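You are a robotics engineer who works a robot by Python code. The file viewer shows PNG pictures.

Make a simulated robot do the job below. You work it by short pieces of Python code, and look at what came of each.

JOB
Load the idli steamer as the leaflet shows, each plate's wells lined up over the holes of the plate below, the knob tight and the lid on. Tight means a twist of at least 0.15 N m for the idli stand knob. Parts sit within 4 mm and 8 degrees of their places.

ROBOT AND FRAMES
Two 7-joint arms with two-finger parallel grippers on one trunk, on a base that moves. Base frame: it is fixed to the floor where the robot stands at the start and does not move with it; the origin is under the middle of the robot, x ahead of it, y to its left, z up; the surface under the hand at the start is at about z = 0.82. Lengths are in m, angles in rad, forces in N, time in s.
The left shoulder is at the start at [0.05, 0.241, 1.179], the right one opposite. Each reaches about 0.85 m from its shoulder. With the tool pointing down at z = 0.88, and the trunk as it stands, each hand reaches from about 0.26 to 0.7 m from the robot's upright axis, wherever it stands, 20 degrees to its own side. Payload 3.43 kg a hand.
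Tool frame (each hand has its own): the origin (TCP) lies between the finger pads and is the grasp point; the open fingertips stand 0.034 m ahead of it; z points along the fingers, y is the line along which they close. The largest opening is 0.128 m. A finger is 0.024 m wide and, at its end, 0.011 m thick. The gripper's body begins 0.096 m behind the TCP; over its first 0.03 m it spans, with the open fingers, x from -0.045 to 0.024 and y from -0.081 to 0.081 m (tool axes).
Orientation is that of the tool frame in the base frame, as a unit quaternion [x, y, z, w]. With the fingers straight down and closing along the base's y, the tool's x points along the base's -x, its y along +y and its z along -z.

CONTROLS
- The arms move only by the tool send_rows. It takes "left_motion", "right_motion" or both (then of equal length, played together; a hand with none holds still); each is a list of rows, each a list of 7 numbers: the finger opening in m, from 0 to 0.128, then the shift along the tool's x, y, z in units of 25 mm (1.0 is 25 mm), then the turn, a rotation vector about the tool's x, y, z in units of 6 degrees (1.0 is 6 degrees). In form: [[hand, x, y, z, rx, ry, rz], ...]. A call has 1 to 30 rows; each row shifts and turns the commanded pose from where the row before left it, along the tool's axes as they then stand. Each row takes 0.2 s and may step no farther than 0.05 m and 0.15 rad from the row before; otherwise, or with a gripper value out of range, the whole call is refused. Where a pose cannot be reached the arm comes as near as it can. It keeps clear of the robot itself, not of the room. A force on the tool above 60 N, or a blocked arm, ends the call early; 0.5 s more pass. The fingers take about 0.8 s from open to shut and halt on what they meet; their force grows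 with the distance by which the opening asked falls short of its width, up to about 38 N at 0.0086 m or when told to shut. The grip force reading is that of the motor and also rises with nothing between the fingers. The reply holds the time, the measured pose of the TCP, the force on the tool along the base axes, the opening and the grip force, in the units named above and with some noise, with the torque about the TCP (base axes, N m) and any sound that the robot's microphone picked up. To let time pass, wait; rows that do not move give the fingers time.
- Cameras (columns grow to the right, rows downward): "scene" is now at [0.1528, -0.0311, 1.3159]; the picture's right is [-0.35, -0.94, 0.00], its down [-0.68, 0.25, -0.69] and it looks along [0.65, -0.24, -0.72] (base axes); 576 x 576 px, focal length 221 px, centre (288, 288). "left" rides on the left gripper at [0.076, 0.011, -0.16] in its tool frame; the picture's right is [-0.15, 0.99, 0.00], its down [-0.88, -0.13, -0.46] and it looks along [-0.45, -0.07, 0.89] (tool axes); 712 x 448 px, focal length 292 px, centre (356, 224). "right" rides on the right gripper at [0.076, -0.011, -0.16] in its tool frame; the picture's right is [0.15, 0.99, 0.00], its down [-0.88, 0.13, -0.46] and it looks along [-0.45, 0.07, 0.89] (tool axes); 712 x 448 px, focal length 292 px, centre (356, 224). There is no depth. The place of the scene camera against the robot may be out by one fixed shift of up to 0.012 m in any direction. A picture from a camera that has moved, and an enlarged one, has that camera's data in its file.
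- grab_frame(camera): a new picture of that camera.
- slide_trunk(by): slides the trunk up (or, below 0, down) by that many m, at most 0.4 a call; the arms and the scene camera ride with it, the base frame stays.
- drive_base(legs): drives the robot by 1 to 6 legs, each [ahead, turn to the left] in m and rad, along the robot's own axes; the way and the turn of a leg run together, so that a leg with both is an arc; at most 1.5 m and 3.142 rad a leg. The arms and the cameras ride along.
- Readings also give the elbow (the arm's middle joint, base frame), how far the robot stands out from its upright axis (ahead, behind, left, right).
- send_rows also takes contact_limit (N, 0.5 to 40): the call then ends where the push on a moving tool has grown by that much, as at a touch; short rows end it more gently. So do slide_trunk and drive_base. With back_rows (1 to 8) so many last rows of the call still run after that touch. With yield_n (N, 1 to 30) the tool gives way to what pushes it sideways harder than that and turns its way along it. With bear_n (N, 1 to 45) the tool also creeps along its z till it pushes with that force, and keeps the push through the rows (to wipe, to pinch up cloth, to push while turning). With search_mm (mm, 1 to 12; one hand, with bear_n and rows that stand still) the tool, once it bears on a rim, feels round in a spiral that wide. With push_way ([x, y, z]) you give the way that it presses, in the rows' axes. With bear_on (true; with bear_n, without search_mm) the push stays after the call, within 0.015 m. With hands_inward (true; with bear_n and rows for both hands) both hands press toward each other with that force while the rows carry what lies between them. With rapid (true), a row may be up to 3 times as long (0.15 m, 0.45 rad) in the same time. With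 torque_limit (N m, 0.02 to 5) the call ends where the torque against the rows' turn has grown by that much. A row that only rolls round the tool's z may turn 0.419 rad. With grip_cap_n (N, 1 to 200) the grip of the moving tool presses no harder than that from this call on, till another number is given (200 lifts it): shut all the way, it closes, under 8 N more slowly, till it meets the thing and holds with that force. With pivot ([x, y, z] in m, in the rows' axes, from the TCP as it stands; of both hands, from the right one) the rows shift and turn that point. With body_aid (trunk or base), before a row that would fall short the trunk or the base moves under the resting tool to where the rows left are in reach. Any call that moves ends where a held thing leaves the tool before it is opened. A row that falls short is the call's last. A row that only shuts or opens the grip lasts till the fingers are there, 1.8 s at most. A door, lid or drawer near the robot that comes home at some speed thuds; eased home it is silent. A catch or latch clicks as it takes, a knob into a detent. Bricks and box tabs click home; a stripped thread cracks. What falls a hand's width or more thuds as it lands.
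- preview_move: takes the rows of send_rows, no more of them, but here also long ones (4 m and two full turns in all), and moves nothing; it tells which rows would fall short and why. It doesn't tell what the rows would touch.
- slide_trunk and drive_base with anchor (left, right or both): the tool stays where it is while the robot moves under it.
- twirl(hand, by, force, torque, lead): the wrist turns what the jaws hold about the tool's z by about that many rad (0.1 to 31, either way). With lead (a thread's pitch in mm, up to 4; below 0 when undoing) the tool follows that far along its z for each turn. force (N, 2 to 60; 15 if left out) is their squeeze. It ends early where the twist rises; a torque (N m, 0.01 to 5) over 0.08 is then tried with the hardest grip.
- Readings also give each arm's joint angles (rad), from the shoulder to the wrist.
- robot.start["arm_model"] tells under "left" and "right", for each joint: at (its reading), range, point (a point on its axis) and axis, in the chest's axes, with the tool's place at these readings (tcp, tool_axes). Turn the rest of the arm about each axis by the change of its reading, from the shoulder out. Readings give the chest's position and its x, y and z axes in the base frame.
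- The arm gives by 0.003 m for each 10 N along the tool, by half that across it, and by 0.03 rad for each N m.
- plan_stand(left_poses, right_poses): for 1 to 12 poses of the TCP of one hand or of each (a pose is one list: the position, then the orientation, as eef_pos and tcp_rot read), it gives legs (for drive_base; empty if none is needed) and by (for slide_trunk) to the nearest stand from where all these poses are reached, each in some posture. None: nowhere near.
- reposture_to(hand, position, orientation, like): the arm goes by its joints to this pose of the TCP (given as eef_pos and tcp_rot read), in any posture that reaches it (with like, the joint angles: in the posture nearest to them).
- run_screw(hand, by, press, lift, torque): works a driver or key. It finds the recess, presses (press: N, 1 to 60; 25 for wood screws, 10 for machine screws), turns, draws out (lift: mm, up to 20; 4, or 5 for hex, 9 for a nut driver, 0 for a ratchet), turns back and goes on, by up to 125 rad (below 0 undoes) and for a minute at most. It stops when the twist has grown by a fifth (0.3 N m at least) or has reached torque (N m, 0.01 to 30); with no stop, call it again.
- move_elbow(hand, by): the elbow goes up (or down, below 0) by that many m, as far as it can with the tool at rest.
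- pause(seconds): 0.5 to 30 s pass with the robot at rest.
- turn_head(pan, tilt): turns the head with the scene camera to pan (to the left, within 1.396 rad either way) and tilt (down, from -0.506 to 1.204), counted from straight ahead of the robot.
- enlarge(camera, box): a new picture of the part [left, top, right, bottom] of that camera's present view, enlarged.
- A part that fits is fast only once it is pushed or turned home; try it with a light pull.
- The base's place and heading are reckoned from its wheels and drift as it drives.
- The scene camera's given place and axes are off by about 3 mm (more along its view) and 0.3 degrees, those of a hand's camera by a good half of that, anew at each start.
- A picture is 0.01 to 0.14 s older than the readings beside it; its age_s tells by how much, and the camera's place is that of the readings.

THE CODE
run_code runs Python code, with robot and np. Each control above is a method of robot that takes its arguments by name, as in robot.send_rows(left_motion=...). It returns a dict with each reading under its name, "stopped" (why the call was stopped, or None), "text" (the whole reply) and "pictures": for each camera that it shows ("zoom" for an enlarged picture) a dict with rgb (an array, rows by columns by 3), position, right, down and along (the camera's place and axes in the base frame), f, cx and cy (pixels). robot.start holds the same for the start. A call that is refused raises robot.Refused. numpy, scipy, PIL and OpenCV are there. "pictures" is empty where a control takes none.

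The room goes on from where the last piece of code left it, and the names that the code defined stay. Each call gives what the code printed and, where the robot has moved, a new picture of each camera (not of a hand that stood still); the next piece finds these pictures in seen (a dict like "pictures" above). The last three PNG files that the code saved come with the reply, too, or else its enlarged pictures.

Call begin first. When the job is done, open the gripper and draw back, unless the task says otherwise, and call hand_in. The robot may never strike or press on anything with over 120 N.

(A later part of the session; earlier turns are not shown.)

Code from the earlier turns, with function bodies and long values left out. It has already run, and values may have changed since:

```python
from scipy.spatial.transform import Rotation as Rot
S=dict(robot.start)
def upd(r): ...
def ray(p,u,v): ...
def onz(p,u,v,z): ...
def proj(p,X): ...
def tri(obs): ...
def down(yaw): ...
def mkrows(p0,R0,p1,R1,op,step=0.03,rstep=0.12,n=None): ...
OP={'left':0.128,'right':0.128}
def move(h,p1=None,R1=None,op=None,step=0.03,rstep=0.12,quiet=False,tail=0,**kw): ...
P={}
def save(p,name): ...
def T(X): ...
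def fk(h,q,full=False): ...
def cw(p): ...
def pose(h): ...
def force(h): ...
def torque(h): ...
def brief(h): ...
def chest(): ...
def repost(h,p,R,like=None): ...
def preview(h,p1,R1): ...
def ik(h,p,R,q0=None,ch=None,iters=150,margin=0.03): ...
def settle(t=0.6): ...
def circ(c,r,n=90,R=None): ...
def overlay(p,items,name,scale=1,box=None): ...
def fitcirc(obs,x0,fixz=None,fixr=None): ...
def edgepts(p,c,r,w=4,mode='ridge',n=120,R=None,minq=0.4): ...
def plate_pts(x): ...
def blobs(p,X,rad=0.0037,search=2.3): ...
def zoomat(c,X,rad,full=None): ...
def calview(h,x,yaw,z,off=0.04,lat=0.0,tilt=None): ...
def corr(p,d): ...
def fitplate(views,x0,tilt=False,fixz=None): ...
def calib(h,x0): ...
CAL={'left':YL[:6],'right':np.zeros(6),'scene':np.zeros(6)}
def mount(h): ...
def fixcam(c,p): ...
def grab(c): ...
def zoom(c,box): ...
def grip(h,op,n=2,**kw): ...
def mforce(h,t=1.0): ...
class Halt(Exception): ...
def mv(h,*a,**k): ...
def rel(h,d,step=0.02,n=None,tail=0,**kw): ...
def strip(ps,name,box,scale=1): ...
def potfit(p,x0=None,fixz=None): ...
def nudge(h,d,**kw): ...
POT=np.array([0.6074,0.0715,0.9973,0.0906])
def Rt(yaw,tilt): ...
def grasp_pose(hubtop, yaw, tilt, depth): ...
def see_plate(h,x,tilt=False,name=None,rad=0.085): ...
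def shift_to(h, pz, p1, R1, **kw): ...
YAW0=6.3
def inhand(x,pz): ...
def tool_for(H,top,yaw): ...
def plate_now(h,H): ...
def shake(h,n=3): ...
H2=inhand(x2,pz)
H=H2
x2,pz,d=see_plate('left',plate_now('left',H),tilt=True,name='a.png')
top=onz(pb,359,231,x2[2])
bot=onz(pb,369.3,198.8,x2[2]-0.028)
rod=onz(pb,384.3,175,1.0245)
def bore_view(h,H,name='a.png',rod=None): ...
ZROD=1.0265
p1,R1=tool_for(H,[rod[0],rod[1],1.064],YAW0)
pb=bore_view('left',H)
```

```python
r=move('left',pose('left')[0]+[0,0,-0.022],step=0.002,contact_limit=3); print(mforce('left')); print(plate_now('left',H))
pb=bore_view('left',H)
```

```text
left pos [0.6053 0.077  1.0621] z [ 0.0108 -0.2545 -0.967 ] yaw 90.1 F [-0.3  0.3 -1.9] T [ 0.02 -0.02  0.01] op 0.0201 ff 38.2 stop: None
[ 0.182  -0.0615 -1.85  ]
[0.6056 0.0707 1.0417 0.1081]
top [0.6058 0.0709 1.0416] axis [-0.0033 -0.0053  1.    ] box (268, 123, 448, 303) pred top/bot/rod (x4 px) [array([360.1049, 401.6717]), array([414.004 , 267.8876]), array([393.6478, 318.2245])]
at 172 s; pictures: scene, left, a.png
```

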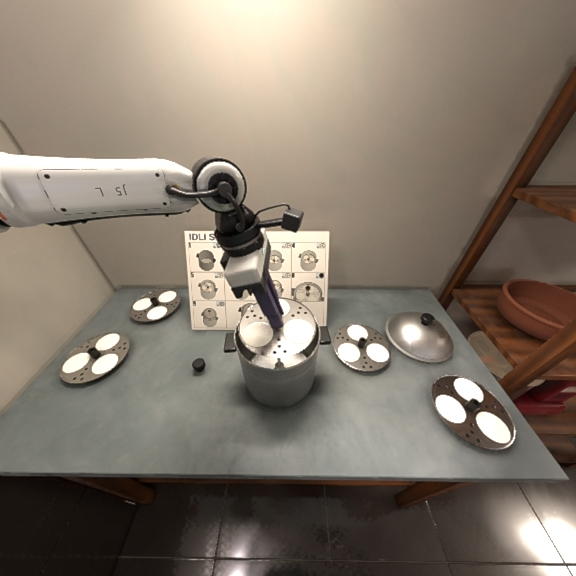

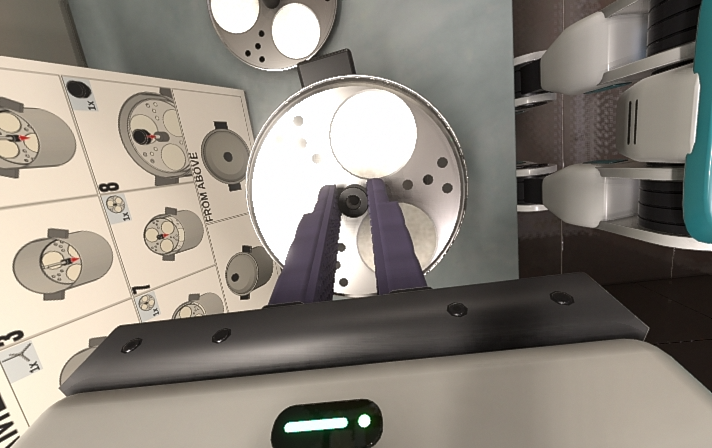

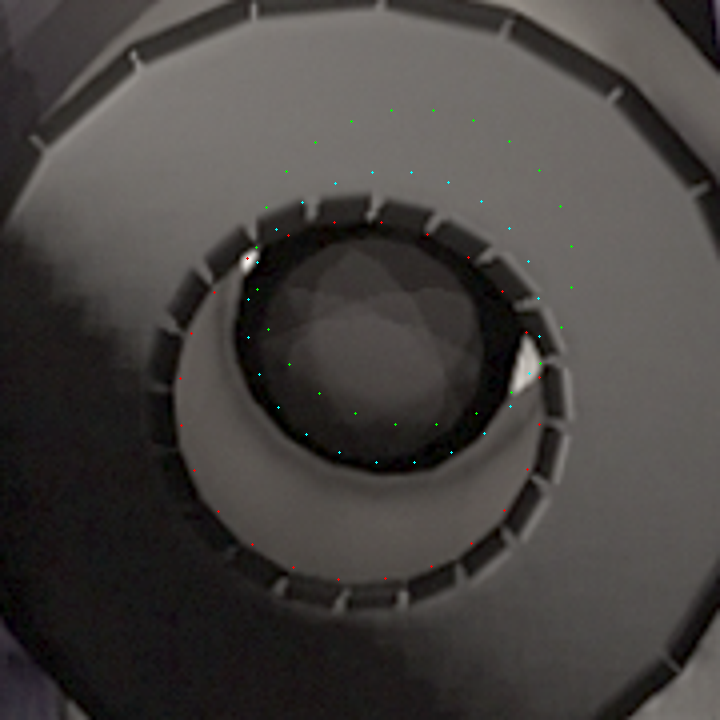

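```python
def descend(h,H,ztop,step=0.004,lim=3,centre=True):
    z=plate_now(h,H)[2]
    p,R=pose(h)
    r=move(h,p+[0,0,ztop-z],R,step=step,contact_limit=lim,quiet=True); f=mforce(h)
    g=grab(h); q,R=g['tool']; top=q+R.apply(H[0])
    try: x,e=potfit(g)
    except Exception as ex: x,e=np.full(4,np.nan),0
    print('top',top,'pot',x[:3],'e %.2f'%(e*1000),'off',(top[:2]-x[:2])*1000,'F',f.round(2),r['stopped'])
    return r,top,x
for zt in (1.0,0.96,0.93):
    r,top,x=descend('left',H,zt)
    if r['stopped'] or np.linalg.norm(top[:2]-x[:2])>0.002: break
```

```text
top [0.6064 0.0712 0.9994] pot [0.6072 0.0719 0.9971] e 0.06 off [-0.7751 -0.669 ] F [-0.1   0.23 -2.02] None
top [0.6075 0.0723 0.9592] pot [0.6078 0.0722 0.9959] e 0.05 off [-0.3183  0.1687] F [-0.14 -0.02 -1.84] None
top [0.6071 0.0716 0.9314] pot [0.6075 0.0718 0.996 ] e 0.13 off [-0.3523 -0.2041] F [-0.04  0.04 -1.74] None
at 182 s; pictures: scene, left
```

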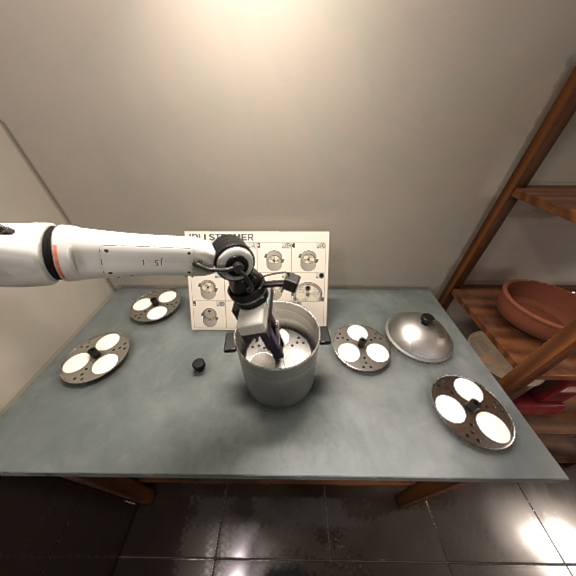

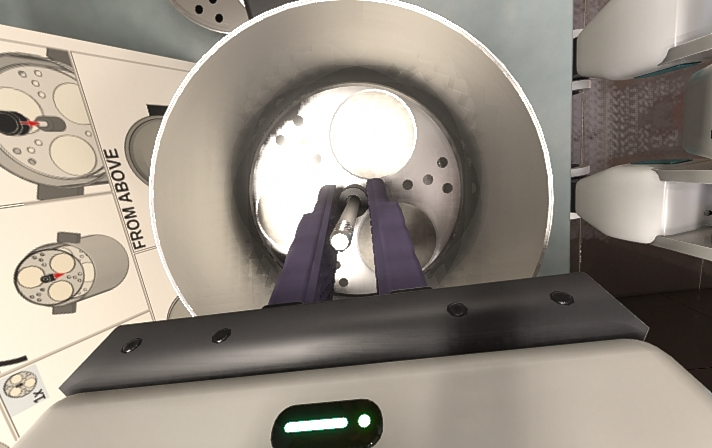

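```python
def clear(h,dz=0):
    p,R=pose(h)
    for nm,pts in [('rail',[[x,y,-0.096] for x in(-0.0205,0.0205) for y in(-0.068,0.068)]),('box',[[-0.045,y,-0.105] for y in(-0.03,0.03)])]:
        X=R.apply(pts)+p+[0,0,dz]; print(nm,[('r %.4f z %.4f'%(np.hypot(*(x[:2]-POT[:2])),x[2])) for x in X])
clear('left',0.884-0.9314)
r,top,x=descend('left',H,0.897,step=0.003)
if not r['stopped']:
    r,top,x=descend('left',H,0.880,step=0.001,lim=2.5)
clear('left')
```

```text
rail ['r 0.0839 z 0.9922', 'r 0.0863 z 0.9908', 'r 0.0673 z 1.0027', 'r 0.0706 z 1.0012']
box ['r 0.0822 z 0.9943', 'r 0.0834 z 0.9937']
top [0.6067 0.0707 0.8971] pot [0.6068 0.0717 0.9958] e 0.12 off [-0.0849 -1.0135] F [ 0.02 -0.   -1.93] None
top [0.6079 0.0722 0.8866] pot [0.6074 0.0726 0.9962] e 0.16 off [ 0.447  -0.4103] F [ 0.67  0.33 -0.14] stopped in row 13 (left hand): the force on the tool changed by as much as was asked; the commanded pose now lies on the row's line, as far along as the tool got
rail ['r 0.0849 z 0.9959', 'r 0.0860 z 0.9945', 'r 0.0683 z 1.0064', 'r 0.0698 z 1.0049']
box ['r 0.0830 z 0.9980', 'r 0.0835 z 0.9974']
at 190 s; pictures: scene, left
```

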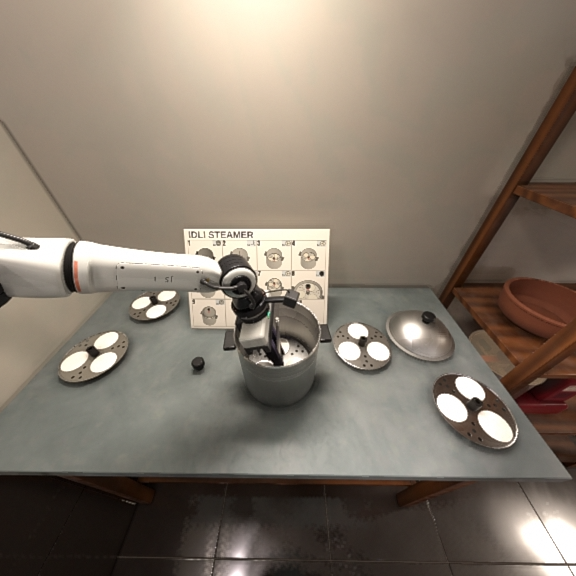

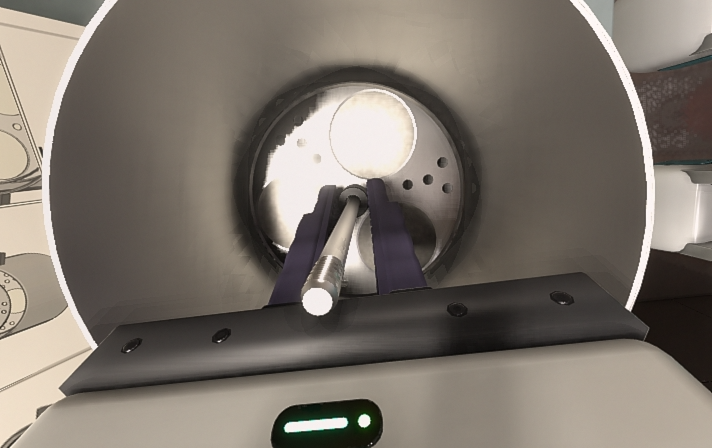

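```python
xs=plate_now('left',H)
r=grip('left',0.036,n=2); print(mforce('left'))
rel('left',[0,0,0.03],step=0.005,contact_limit=4)
rel('left',[0,0,0.16],step=0.015); settle(); brief('left')
x1,pz,d=see_plate('left',xs,tilt=True,name='a.png',rad=0.12)
print(potfit(grab('left')))
```

```text
left pos [0.6076 0.0789 0.9077] z [ 0.0108 -0.2545 -0.967 ] yaw 90.1 F [-0.4  0.1  0.3] T [ 0.06  0.   -0.01] op 0.0361 ff 0.0 stop: None
[ 0.111   0.1043 -0.17  ]
left pos [0.6069 0.078  1.0967] z [ 0.0108 -0.2545 -0.967 ] yaw 90.1 F [ 0.2  0.3 -0.7] T [-0.   -0.02 -0.03] op 0.0361 ff 0.0 stop: None
plate [0.6078 0.0713 0.8854] yaw 6.30 tilt [-0.3418 -0.0205] n 10 rms 0.17
(array([0.6075, 0.0715, 0.9959, 0.0906]), np.float64(9.342516984434113e-05))
at 196 s; pictures: scene, left, a.png
```

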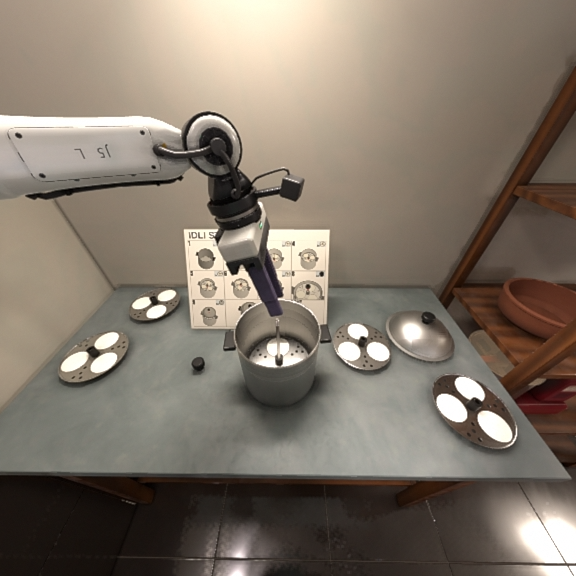

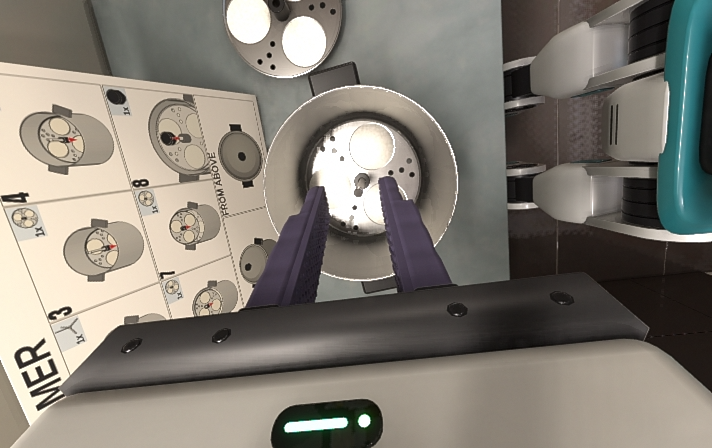

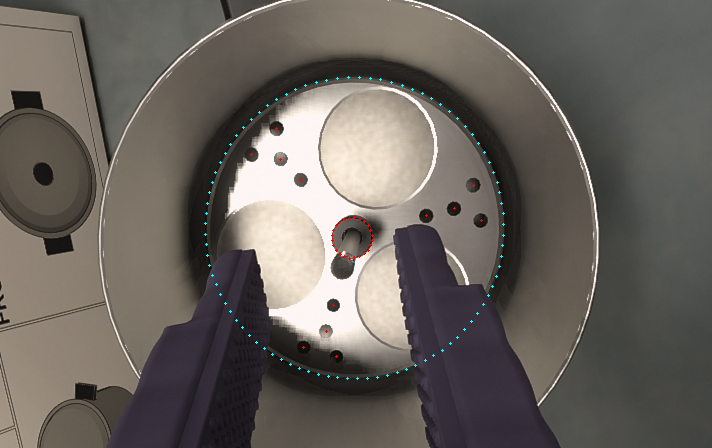

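```python
def rough(p,wells):
    W=np.array([onz(p,u,v,0.834) for u,v in wells]); c=W.mean(0)
    a=np.angle(np.mean(np.exp(3j*np.arctan2((W-c)[:,1],(W-c)[:,0]))))/3
    return np.array([c[0],c[1],0.8585,a])
l4=corr(P['l4'],CAL['left']);l6=corr(P['l6'],CAL['left'])
PL5=rough(l4,[(483,107),(426,114),(452,160)]);PL2=rough(l4,[(398,233),(440,249),(401,272)]);PL3=rough(l6,[(189,167),(238,161),(228,203)]);PL4=rough(P['r1'],[(283,183),(321,209),(284,227)])
for x in (PL5,PL2,PL3,PL4): print(x[:3],np.degrees(x[3]))
cp,cR=chest();print(cp)
for nm,x in (('p5',PL5),('p2',PL2)):
  for tilt in (15,22):
    for yw in (100,130,160,190,220):
      q,e,el=ik('left',*grasp_pose(x[:3],yw,tilt,0.014));q2,e2,_=ik('left',*grasp_pose(x[:3]+[0,0,0.07],yw,tilt,0.014));print(nm,tilt,yw,q,'%.4f %.4f'%(e,e2))
```

```text
[0.6441 0.5824 0.8585] -1.9864393144681727
[0.8509 0.5115 0.8585] -30.794884813693542
[ 0.6841 -0.1662  0.8585] -0.8024618486708517
[ 0.5178 -0.3689  0.8585] -26.49438980118775
[0.1306 0.0467 1.2198]
p5 15 100 [ 1.4568  0.9549 -1.9103  0.6491 -0.9909  1.3167 -1.8232] 0.0002 0.0000
p5 15 130 [ 1.5545  1.1172 -2.0023  0.9751 -1.0554  1.0875 -1.1778] 0.0000 0.0000
p5 15 160 [ 1.6606  1.1996 -2.1084  1.2088 -1.2402  0.9229 -0.4642] 0.0001 0.0000
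p5 15 190 [ 1.7462  1.1986 -2.2059  1.3463 -1.4739  0.8767  0.2982] 0.0000 0.0000
p5 15 220 [ 1.7772  1.125  -2.2598  1.3741 -1.6117  0.9419  0.9874] 0.0000 0.0001
p5 22 100 [ 1.3612  0.8532 -1.8505  0.3428 -0.8401  1.4525 -2.018 ] 0.0000 0.0001
p5 22 130 [ 1.5069  1.1614 -1.9715  0.9536 -0.9118  1.0523 -1.3121] 0.0001 0.0000
p5 22 160 [ 1.6523  1.2871 -2.1098  1.2853 -1.2008  0.7921 -0.5217] 0.0000 0.0001
p5 22 190 [ 1.7601  1.2891 -2.2241  1.4772 -1.6348  0.748   0.4154] 0.0001 0.0000
p5 22 220 [ 1.7804  1.1817 -2.2655  1.5161 -1.8577  0.8938  1.1935] 0.0001 0.0000
p2 15 100 [ 1.4014  0.5286 -1.7835  0.2649 -0.9985  1.2929 -1.7354] 0.1057 0.0976
p2 15 130 [ 1.3943  0.5263 -1.8146  0.2649 -0.9896  1.1783 -1.2303] 0.0771 0.0684
p2 15 160 [ 1.3993  0.4976 -1.875   0.2649 -1.0361  1.0786 -0.6685] 0.0524 0.0433
p2 15 190 [ 1.4252  0.4597 -1.9868  0.2968 -1.1174  1.0115 -0.0305] 0.0373 0.0285
p2 15 220 [ 1.4282  0.3915 -2.0634  0.2649 -1.1897  1.055   0.5801] 0.0438 0.0342
p2 22 100 [ 1.3796  0.5678 -1.7211  0.2649 -0.9261  1.3155 -1.791 ] 0.1128 0.1043
p2 22 130 [ 1.3643  0.5669 -1.7415  0.2649 -0.9214  1.1513 -1.3123] 0.0714 0.0620
p2 22 160 [ 1.3449  0.4323 -1.7655  0.0649 -0.9818  1.0573 -0.8404] 0.0351 0.0217
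p2 22 190 [ 1.3578  0.3607 -1.8785  0.0649 -1.1269  0.9641 -0.1673] 0.0143 0.0022
p2 22 220 [ 1.366   0.2816 -2.025   0.0649 -1.2563  0.9971  0.537 ] 0.0210 0.0102
at 196 s; pictures: none, as the robot has not moved
```

```python
def hover_plate(h,x,yaw,tilt,via=None,up=0.07):
    p,R=grasp_pose(x[:3],yaw,tilt,0.014)
    OP[h]=0.045
    mv(h,via if via is not None else [p[0],p[1],1.11],R)
    mv(h,p+[0,0,up],R); settle(); brief(h)
    return see_plate(h,x,name='a.png')
mv('left',[0.60,0.10,1.12])
x,pz,d=hover_plate('left',PL5,160,20,via=[0.58,0.50,1.10])
```

```text
left pos [0.6363 0.5837 0.9458] z [ 0.3214 -0.1098 -0.9406] yaw 160.3 F [0.  0.  0.9] T [-0.01  0.02  0.  ] op 0.0448 ff 0.1 stop: None
plate [0.6456 0.5799 0.8585] yaw -1.64 tilt [] n 9 rms 0.05
at 203 s; pictures: scene, left, a.png
```

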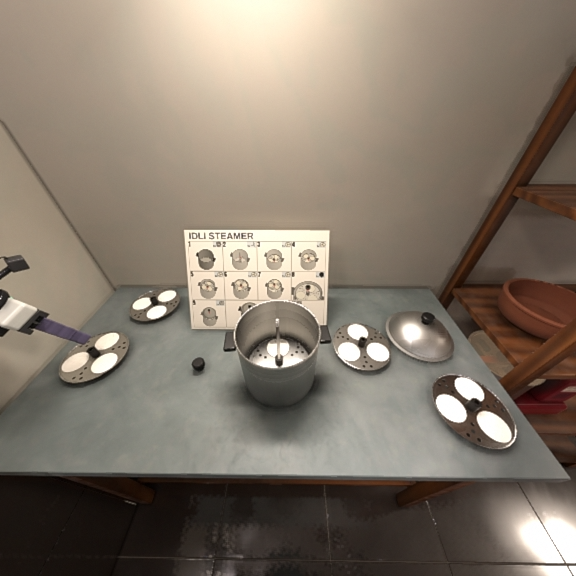

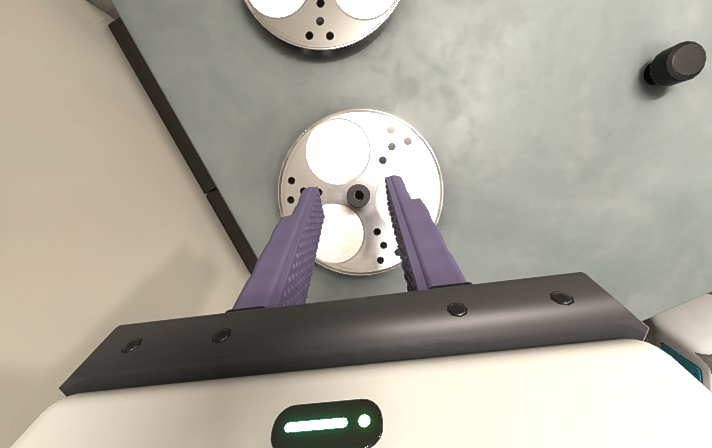

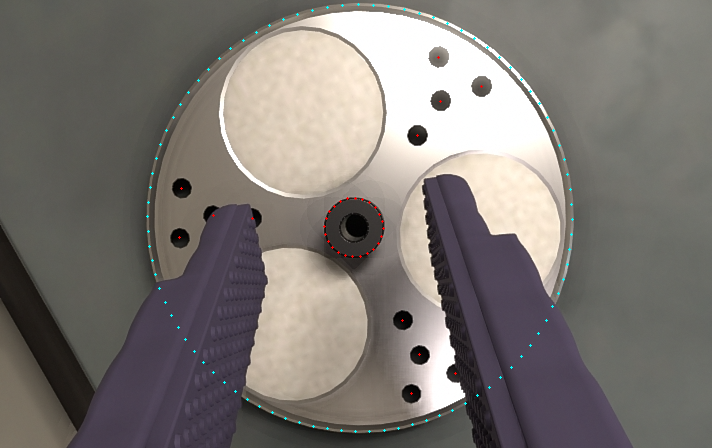

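```python
def pick_plate(h,x,pz,yaw,tilt,depth=0.014):
    p,R=grasp_pose(x[:3],yaw,tilt,depth)
    shift_to(h,pz,p+[0,0,0.016],R,step=0.012); settle()
    x,pz,d=see_plate(h,x)
    p,R=grasp_pose(x[:3],yaw,tilt,depth)
    shift_to(h,pz,p,R,step=0.004,contact_limit=4); settle()
    x,pz,d=see_plate(h,x)
    q,Rq=pz['tool']; ht=Rq.inv().apply(x[:3]-q); print('hub top in tool',ht)
    if abs(ht[1])>0.0012:
        nudge(h,Rq.apply([0,ht[1],0])); settle()
    grip(h,0.0,n=3); print(mforce(h))
    assert 0.018<S[h+'_opening']<0.023
    rel(h,[0,0,0.008],step=0.004); print(mforce(h,1.5))
    x2,pz,d=see_plate(h,x+[0,0,0.008,0],tilt=True); H=inhand(x2,pz)
    shake(h); settle()
    x2,pz,d=see_plate(h,plate_now(h,H),tilt=True,name='a.png'); H2=inhand(x2,pz); print(H2[0],H2[0]-H[0],np.degrees((H[1].inv()*H2[1]).as_rotvec()))
    assert np.linalg.norm(H2[0]-H[0])<0.001
    return x2,H2
x2,H=pick_plate('left',x,pz,160,20)
```

```text
plate [0.6457 0.5792 0.8594] yaw -1.70 tilt [] n 10 rms 0.07
plate [0.6452 0.5798 0.8595] yaw -1.66 tilt [] n 10 rms 0.07
hub top in tool [0.0023 0.0004 0.0196]
left pos [0.6381 0.5856 0.877 ] z [ 0.3207 -0.1189 -0.9397] yaw 159.7 F [1.3 0.2 0.5] T [ 0.03 -0.06 -0.01] op 0.0188 ff 38.3 stop: None
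[0.8142 0.1899 0.12  ]
[-0.2649  0.0845 -1.99  ]
plate [0.6458 0.5812 0.8661] yaw 0.76 tilt [-0.1645  0.1728] n 8 rms 0.06
plate [0.6458 0.5814 0.8662] yaw 0.77 tilt [-0.2785  0.1847] n 8 rms 0.05
[ 0.0029 -0.0002  0.0197] [ 0.     -0.0001 -0.0001] [-0.1128  0.0137  0.0091]
at 214 s; pictures: scene, left, a.png
```

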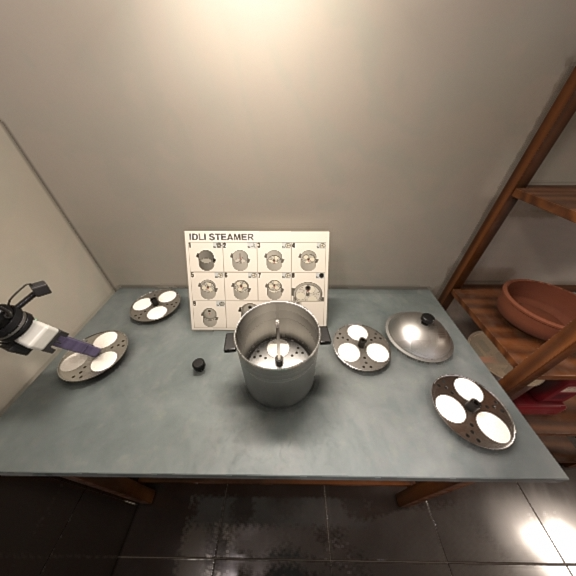

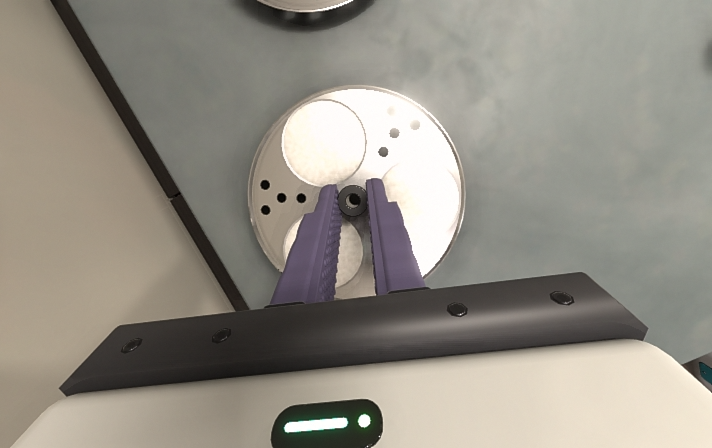

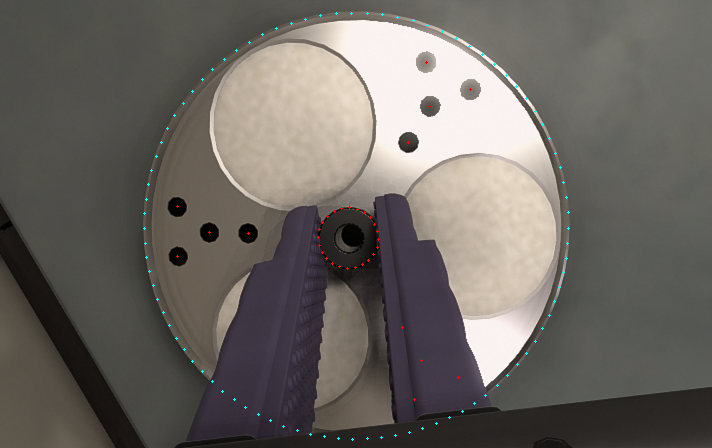

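```python
def carry(h,H,yaw_t,via):
    x=plate_now(h,H)
    mv(h,*tool_for(H,[x[0],x[1],0.93],np.degrees(x[3])),step=0.015)
    mv(h,*tool_for(H,[via[0],via[1],1.09],np.degrees(x[3])),step=0.015)
    mv(h,*tool_for(H,[POT[0],POT[1],1.09],yaw_t),step=0.015,rstep=0.06); settle()
    mv(h,*tool_for(H,[POT[0],POT[1],1.072],yaw_t),step=0.006,contact_limit=3); settle(1.0); brief(h)
    x2,pz,d=see_plate(h,plate_now(h,H),tilt=True,name='b.png'); H2=inhand(x2,pz); print('slip',H2[0]-H[0],np.degrees((H[1].inv()*H2[1]).as_rotvec()))
    return bore_view(h,H)
pb=carry('left',H,YAW0-60,[0.60,0.46])
```

```text
left pos [0.6034 0.0806 1.0909] z [ 0.0928 -0.3301 -0.9394] yaw 105.2 F [ 0.2  0.1 -1.5] T [ 0.01  0.   -0.02] op 0.0188 ff 38.0 stop: None
plate [0.6058 0.0721 1.0723] yaw -53.68 tilt [-0.3375 -1.079 ] n 8 rms 0.12
slip [-0.0004  0.0006  0.0001] [ 0.6078 -1.0297  0.1557]
top [0.6064 0.072  1.0725] axis [ 0.0003 -0.0023  1.    ] box (263, 118, 443, 298) pred top/bot/rod (x4 px) [array([362.2261, 403.7294]), array([426.8615, 361.699 ]), array([463.9273, 336.0425])]
at 227 s; pictures: scene, left, b.png, a.png
```

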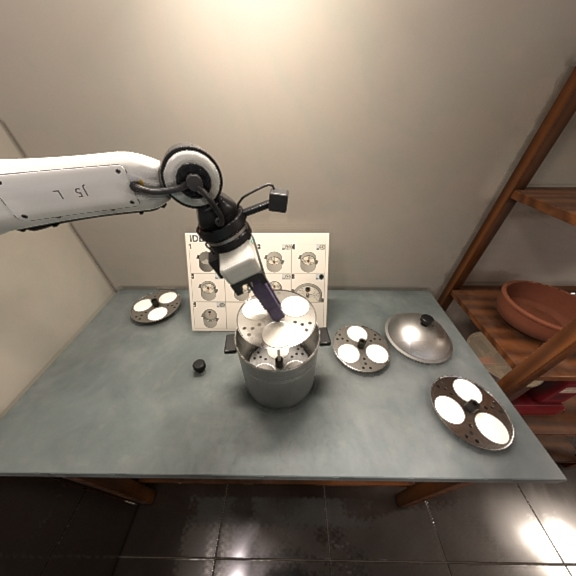

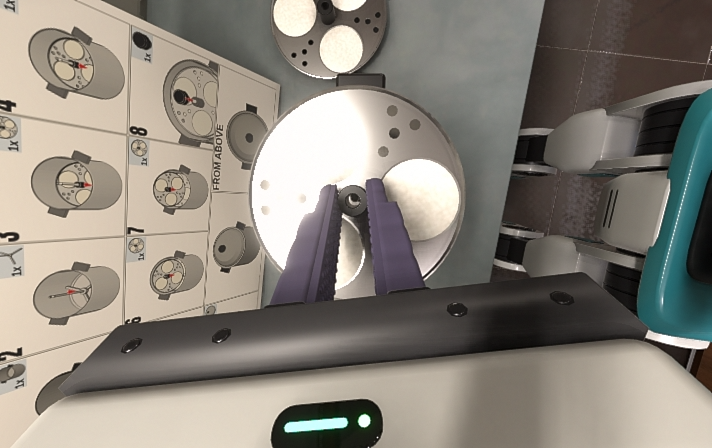

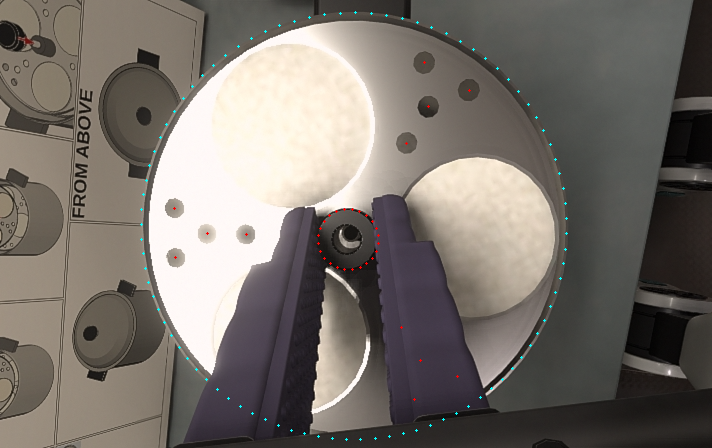

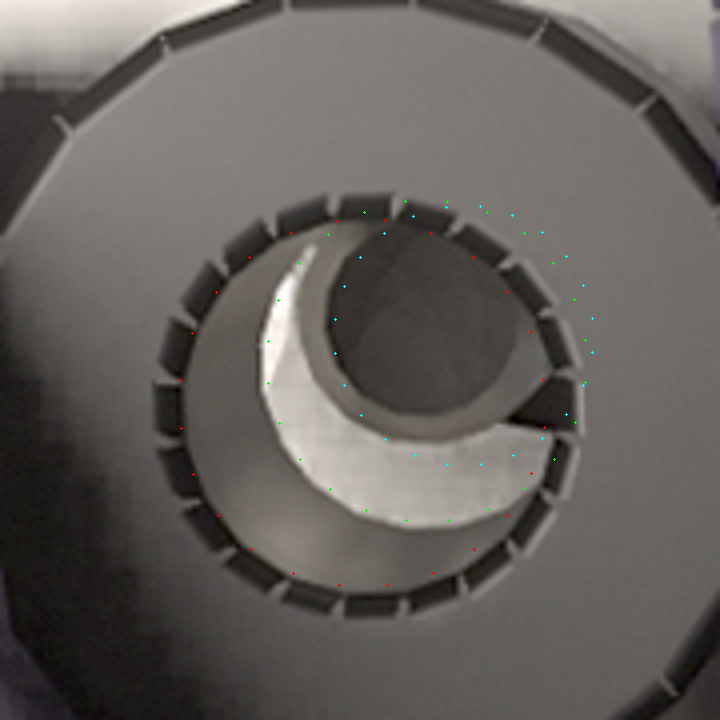

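```python
def bore_fix(h,pb,rodpx,botpx,dz=0):
    b=pb['box']; f=lambda uv,z: onz(pb,uv[0]/4+b[0],uv[1]/4+b[1],z)
    d=f(rodpx,ZROD)-f(botpx,pb['bot'][2]); d[2]=dz; print('shift',d)
    nudge(h,d); settle(1.0)
bore_fix('left',pb,(423,318),(423,366),dz=-0.008)
pb=bore_view('left',H)
```

```text
shift [ 0.0011 -0.0006 -0.008 ]
top [0.6069 0.0712 1.0642] axis [ 0.0002 -0.0019  1.    ] box (263, 118, 443, 298) pred top/bot/rod (x4 px) [array([362.2261, 403.7294]), array([426.8615, 361.699 ]), array([449.3527, 346.3347])]
at 229 s; pictures: scene, left, a.png
```

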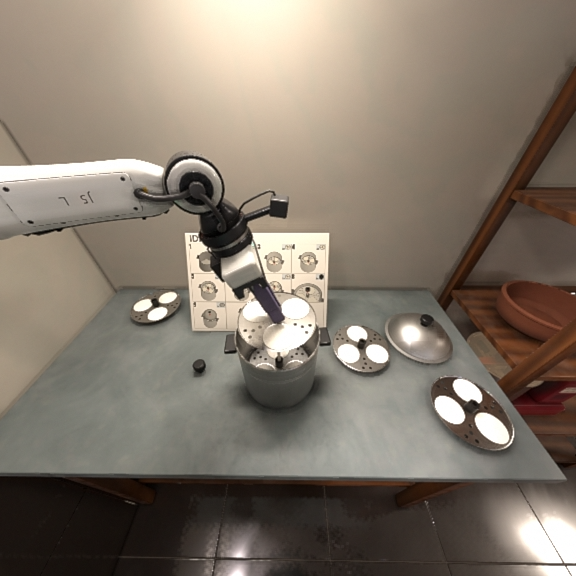

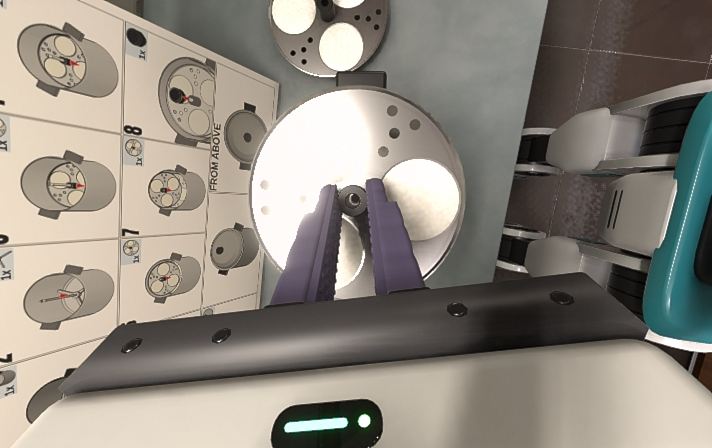

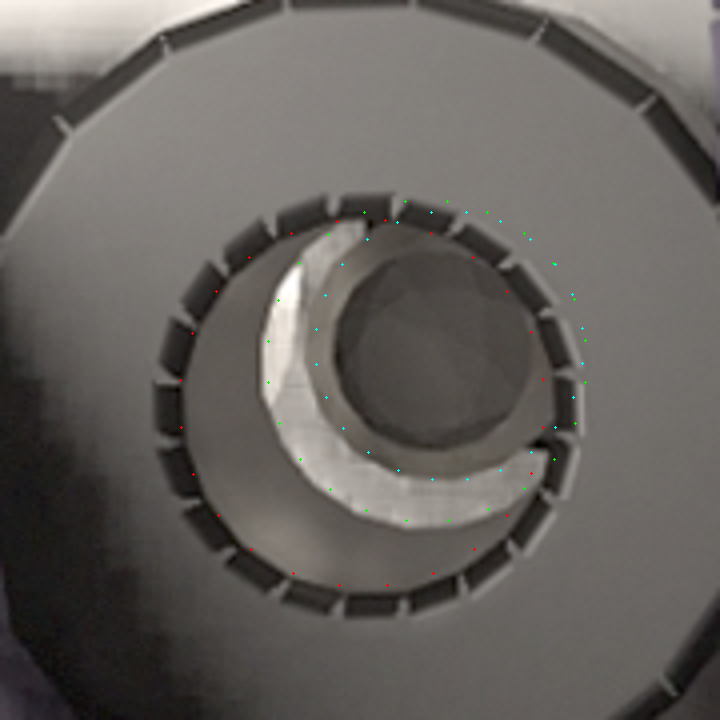

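```python
def lower(h,H,zfinal):
    r,top,x=descend(h,H,1.04,step=0.002)
    if r['stopped']: raise Halt('at tip')
    zs=[z for z in (1.0,0.96) if z>zfinal+0.025]+[zfinal+0.010]
    for zt in zs:
        if zt>top[2]-0.002: continue
        r,top,x=descend(h,H,zt)
        if r['stopped'] or np.linalg.norm(top[:2]-x[:2])>0.0025: raise Halt('on the way')
    r,top,x=descend(h,H,zfinal-0.007,step=0.001,lim=2.5)
    return top
top=lower('left',H,0.917)
```

```text
top [0.6077 0.0703 1.0397] pot [0.6075 0.0716 0.9978] e 0.07 off [ 0.1813 -1.2411] F [ 0.    0.05 -2.06] None
top [0.6077 0.071  0.9982] pot [0.6072 0.0719 0.9971] e 0.07 off [ 0.4503 -0.8516] F [-0.06 -0.06 -2.04] None
top [0.6086 0.07   0.9589] pot [0.6081 0.0714 0.9968] e 0.11 off [ 0.4752 -1.4072] F [-0.16  0.02 -1.67] None
top [0.6079 0.0715 0.9266] pot [0.6075 0.0726 0.9956] e 0.14 off [ 0.4284 -1.1539] F [-0.09  0.19 -1.87] None
top [0.6072 0.0704 0.9212] pot [0.6069 0.0724 0.9977] e 0.14 off [ 0.2757 -1.9806] F [ 0.05  0.13 -1.9 ] stopped in row 13 (left hand): the force on the tool changed by as much as was asked; the commanded pose now lies on the row's line, as far along as the tool got
at 247 s; pictures: scene, left
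```

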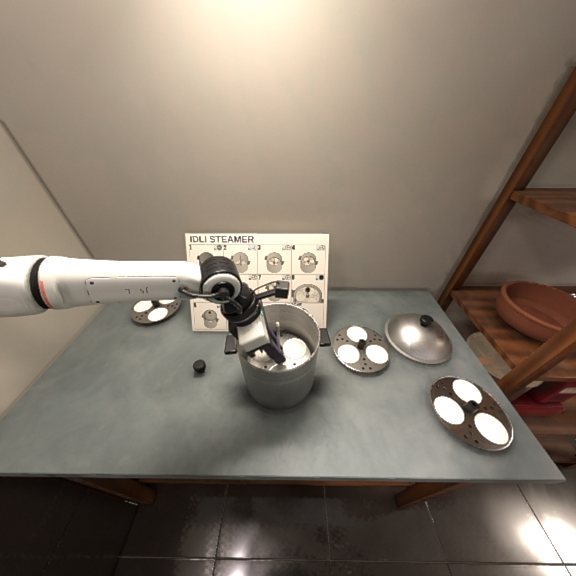

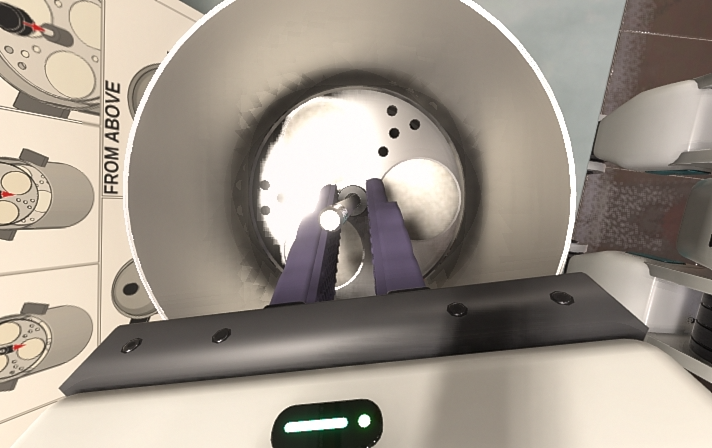

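```python
def seat(h,H,n=10,thr=-0.6):
    for i in range(n):
        nudge(h,[0,0,-0.0008]); f=mforce(h,0.8); print(plate_now(h,H)[:3],f.round(2))
        if f[2]>thr: break
    return f
nudge('left',[0,0.0008,0])
f=seat('left',H)
```

```text
[0.6079 0.0706 0.9172] [-0.55  0.03 -0.45]
at 250 s; pictures: scene
```

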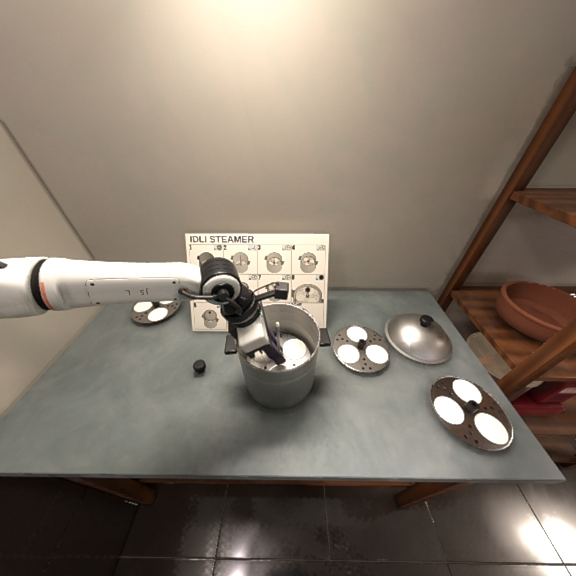

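```python
def release(h,H):
    xs=plate_now(h,H)
    grip(h,0.036,n=2)
    rel(h,[0,0,0.025],step=0.005,contact_limit=4)
    rel(h,[0,0,1.10-pose(h)[0][2]],step=0.015); settle(); brief(h)
    x1,pz,d=see_plate(h,xs,tilt=True,name='a.png',rad=0.11)
    print('pot',potfit(grab(h))); return x1
STACK=[x1]
STACK.append(release('left',H))
cp,cR=chest()
for dz in (0,-0.06,-0.12):
  for tilt in (26,30):
    for yw in (180,195):
      ch=(cp+[0,0,dz],cR)
      q,e,el=ik('left',*grasp_pose(PL2[:3],yw,tilt,0.014),ch=ch);q2,e2,_=ik('left',*grasp_pose(PL2[:3]+[0,0,0.07],yw,tilt,0.014),ch=ch);print(dz,tilt,yw,q,'%.4f %.4f'%(e,e2),el)
```

```text
left pos [0.605  0.0814 0.9345] z [ 0.0928 -0.3301 -0.9394] yaw 105.2 F [ 0.5  0.1 -0.1] T [-0.01 -0.    0.  ] op 0.036 ff 0.1 stop: None
left pos [0.6053 0.0802 1.1003] z [ 0.0928 -0.3301 -0.9394] yaw 105.2 F [ 0.5  0.5 -0.8] T [-0.01  0.03  0.03] op 0.036 ff 0.1 stop: None
plate [0.6076 0.0708 0.9151] yaw -53.56 tilt [-0.084   0.6714] n 8 rms 0.07
pot (array([0.6075, 0.0716, 0.9966, 0.0906]), np.float64(0.00012383444704209406))
0 26 180 [ 1.3148  0.3942 -1.6206  0.0683 -1.2439  0.903  -0.4308] 0.0088 0.0001 [0.45   0.4197 1.1607]
0 26 195 [ 1.3275  0.3771 -1.6669  0.1309 -1.4139  0.8676 -0.0018] 0.0007 0.0002 [0.4628 0.3866 1.1579]
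0 30 180 [ 1.3114  0.562  -1.639   0.3942 -1.332   0.777  -0.2534] 0.0002 0.0000 [0.4395 0.439  1.1597]
0 30 195 [ 1.3472  0.5747 -1.7451  0.5389 -1.5635  0.7501  0.2935] 0.0000 0.0002 [0.4394 0.4427 1.1675]
-0.06 26 180 [ 1.4404  0.5441 -1.6664  0.3605 -1.3531  0.9652 -0.2359] 0.0002 0.0002 [0.449  0.4342 1.1333]
-0.06 26 195 [ 1.4681  0.5626 -1.7456  0.5018 -1.5102  0.94    0.2259] 0.0000 0.0000 [0.447  0.4395 1.1396]
-0.06 30 180 [ 1.4395  0.6744 -1.6884  0.6093 -1.4132  0.851  -0.1019] 0.0000 0.0001 [0.4278 0.4687 1.1354]
-0.06 30 195 [ 1.4746  0.6615 -1.7702  0.7059 -1.6121  0.8494  0.3782] 0.0000 0.0000 [0.4309 0.4656 1.1424]
-0.12 26 180 [ 1.5574  0.6065 -1.6868  0.4818 -1.3977  1.0547 -0.1562] 0.0002 0.0002 [0.4419 0.4511 1.1051]
-0.12 26 195 [ 1.5835  0.6072 -1.7541  0.5882 -1.5324  1.0414  0.2622] 0.0000 0.0000 [0.4417 0.4515 1.1107]
-0.12 30 180 [ 1.5559  0.7187 -1.6964  0.6916 -1.449   0.9527 -0.0483] 0.0001 0.0001 [0.422  0.4798 1.1048]
-0.12 30 195 [ 1.5885  0.6997 -1.7682  0.7767 -1.6215  0.9582  0.3921] 0.0001 0.0000 [0.4255 0.4752 1.1115]
at 256 s; pictures: scene, left, a.png
```

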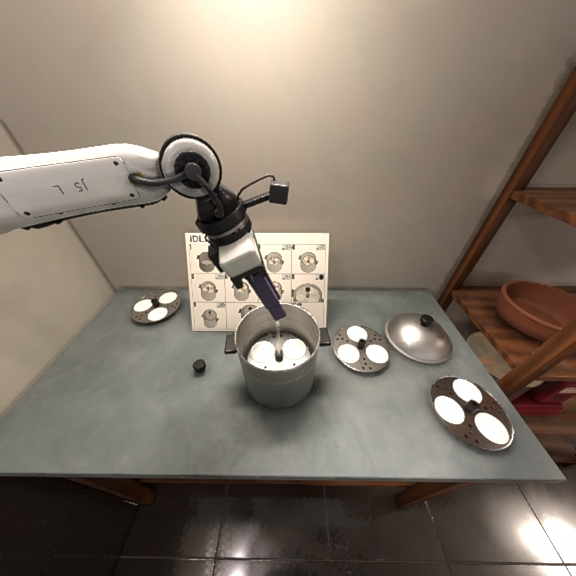

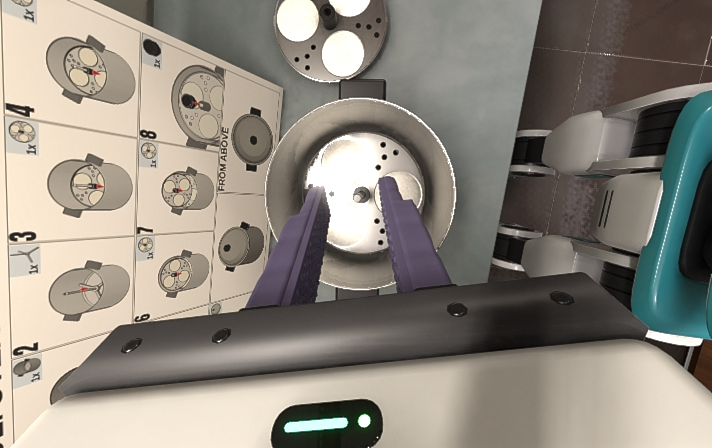

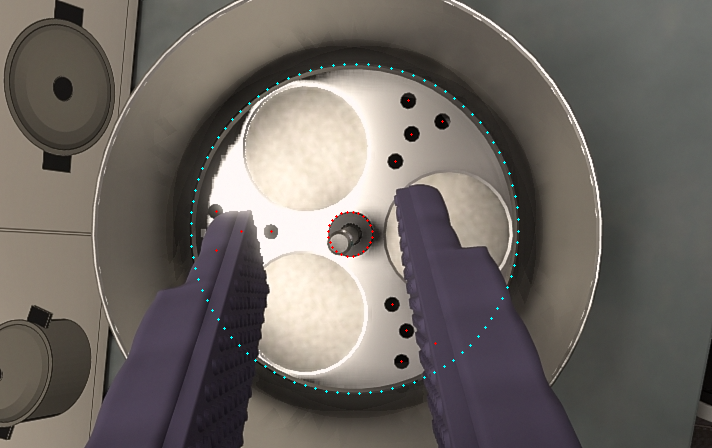

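```python
mv('left',[0.60,0.10,1.12],op=0.045)
mv('left',[0.64,0.46,1.10],Rt(195,29))
r=upd(robot.slide_trunk(by=-0.08)); brief('left')
x,pz,d=hover_plate('left',PL2,195,29,via=[0.76,0.49,0.99],up=0.06)
print(S['left_joint angles'])
```

```text
left pos [0.6404 0.4611 1.021 ] z [ 0.4698  0.1259 -0.8738] yaw -165.0 F [-0.   0.9 -0.3] T [ 0.04  0.01 -0.01] op 0.0452 ff 0.1 stop: None
left pos [0.8389 0.5083 0.9339] z [ 0.4693  0.1272 -0.8738] yaw -165.1 F [-0.4 -0.4  1.1] T [0.01 0.01 0.03] op 0.0452 ff 0.0 stop: None
plate [0.8503 0.5097 0.8584] yaw -30.22 tilt [] n 8 rms 0.09
[1.56, 0.702, -1.606, 0.766, -1.724, 1.056, 0.365]
at 265 s; pictures: scene, right, left, a.png
```

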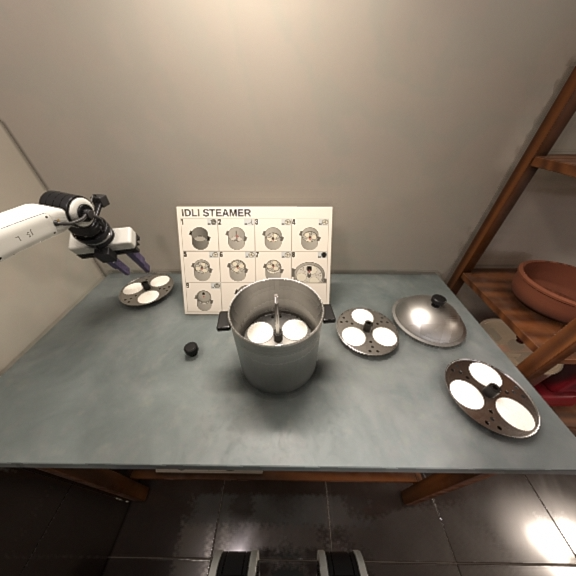

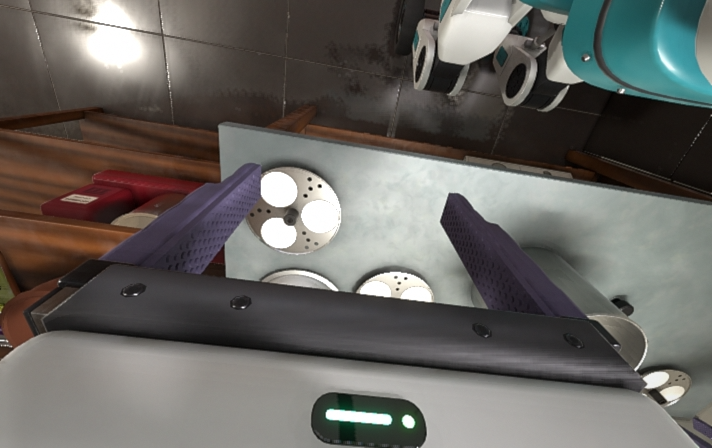

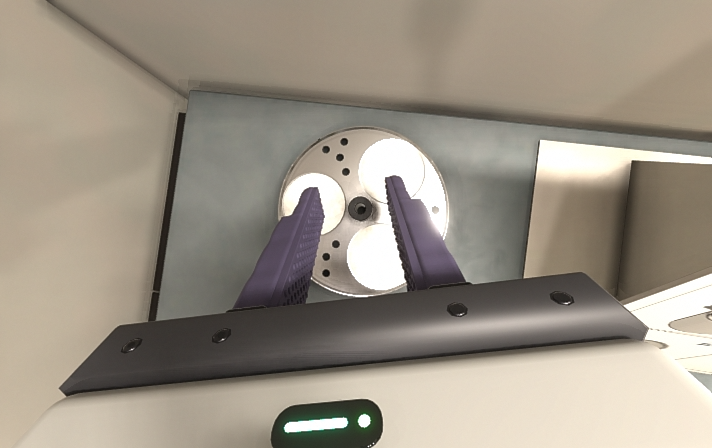

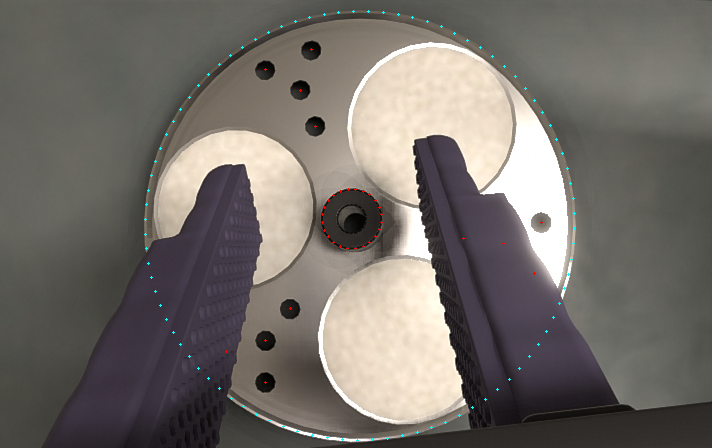

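```python
x2,H=pick_plate('left',x,pz,195,29)
```

```text
plate [0.849  0.5101 0.8589] yaw -30.27 tilt [] n 6 rms 0.07
plate [0.8489 0.51   0.8586] yaw -30.34 tilt [] n 7 rms 0.10
hub top in tool [0.0034 0.0004 0.0193]
left pos [0.8371 0.5083 0.8732] z [ 0.4695  0.1273 -0.8737] yaw -164.6 F [ 0.2 -0.  -0.2] T [ 0.02  0.02 -0.03] op 0.0196 ff 38.0 stop: None
[-0.199  -0.4768  0.02  ]
[ 0.0222  0.1145 -1.71  ]
plate [0.8497 0.5104 0.8663] yaw -30.28 tilt [-0.028   0.6994] n 8 rms 0.06
plate [0.8494 0.51   0.8667] yaw -30.28 tilt [-0.0256  0.5471] n 8 rms 0.06
[0.0039 0.0003 0.0187] [-0.0001  0.0001  0.0001] [ 0.1232 -0.0811  0.0248]
at 276 s; pictures: scene, left, a.png
```

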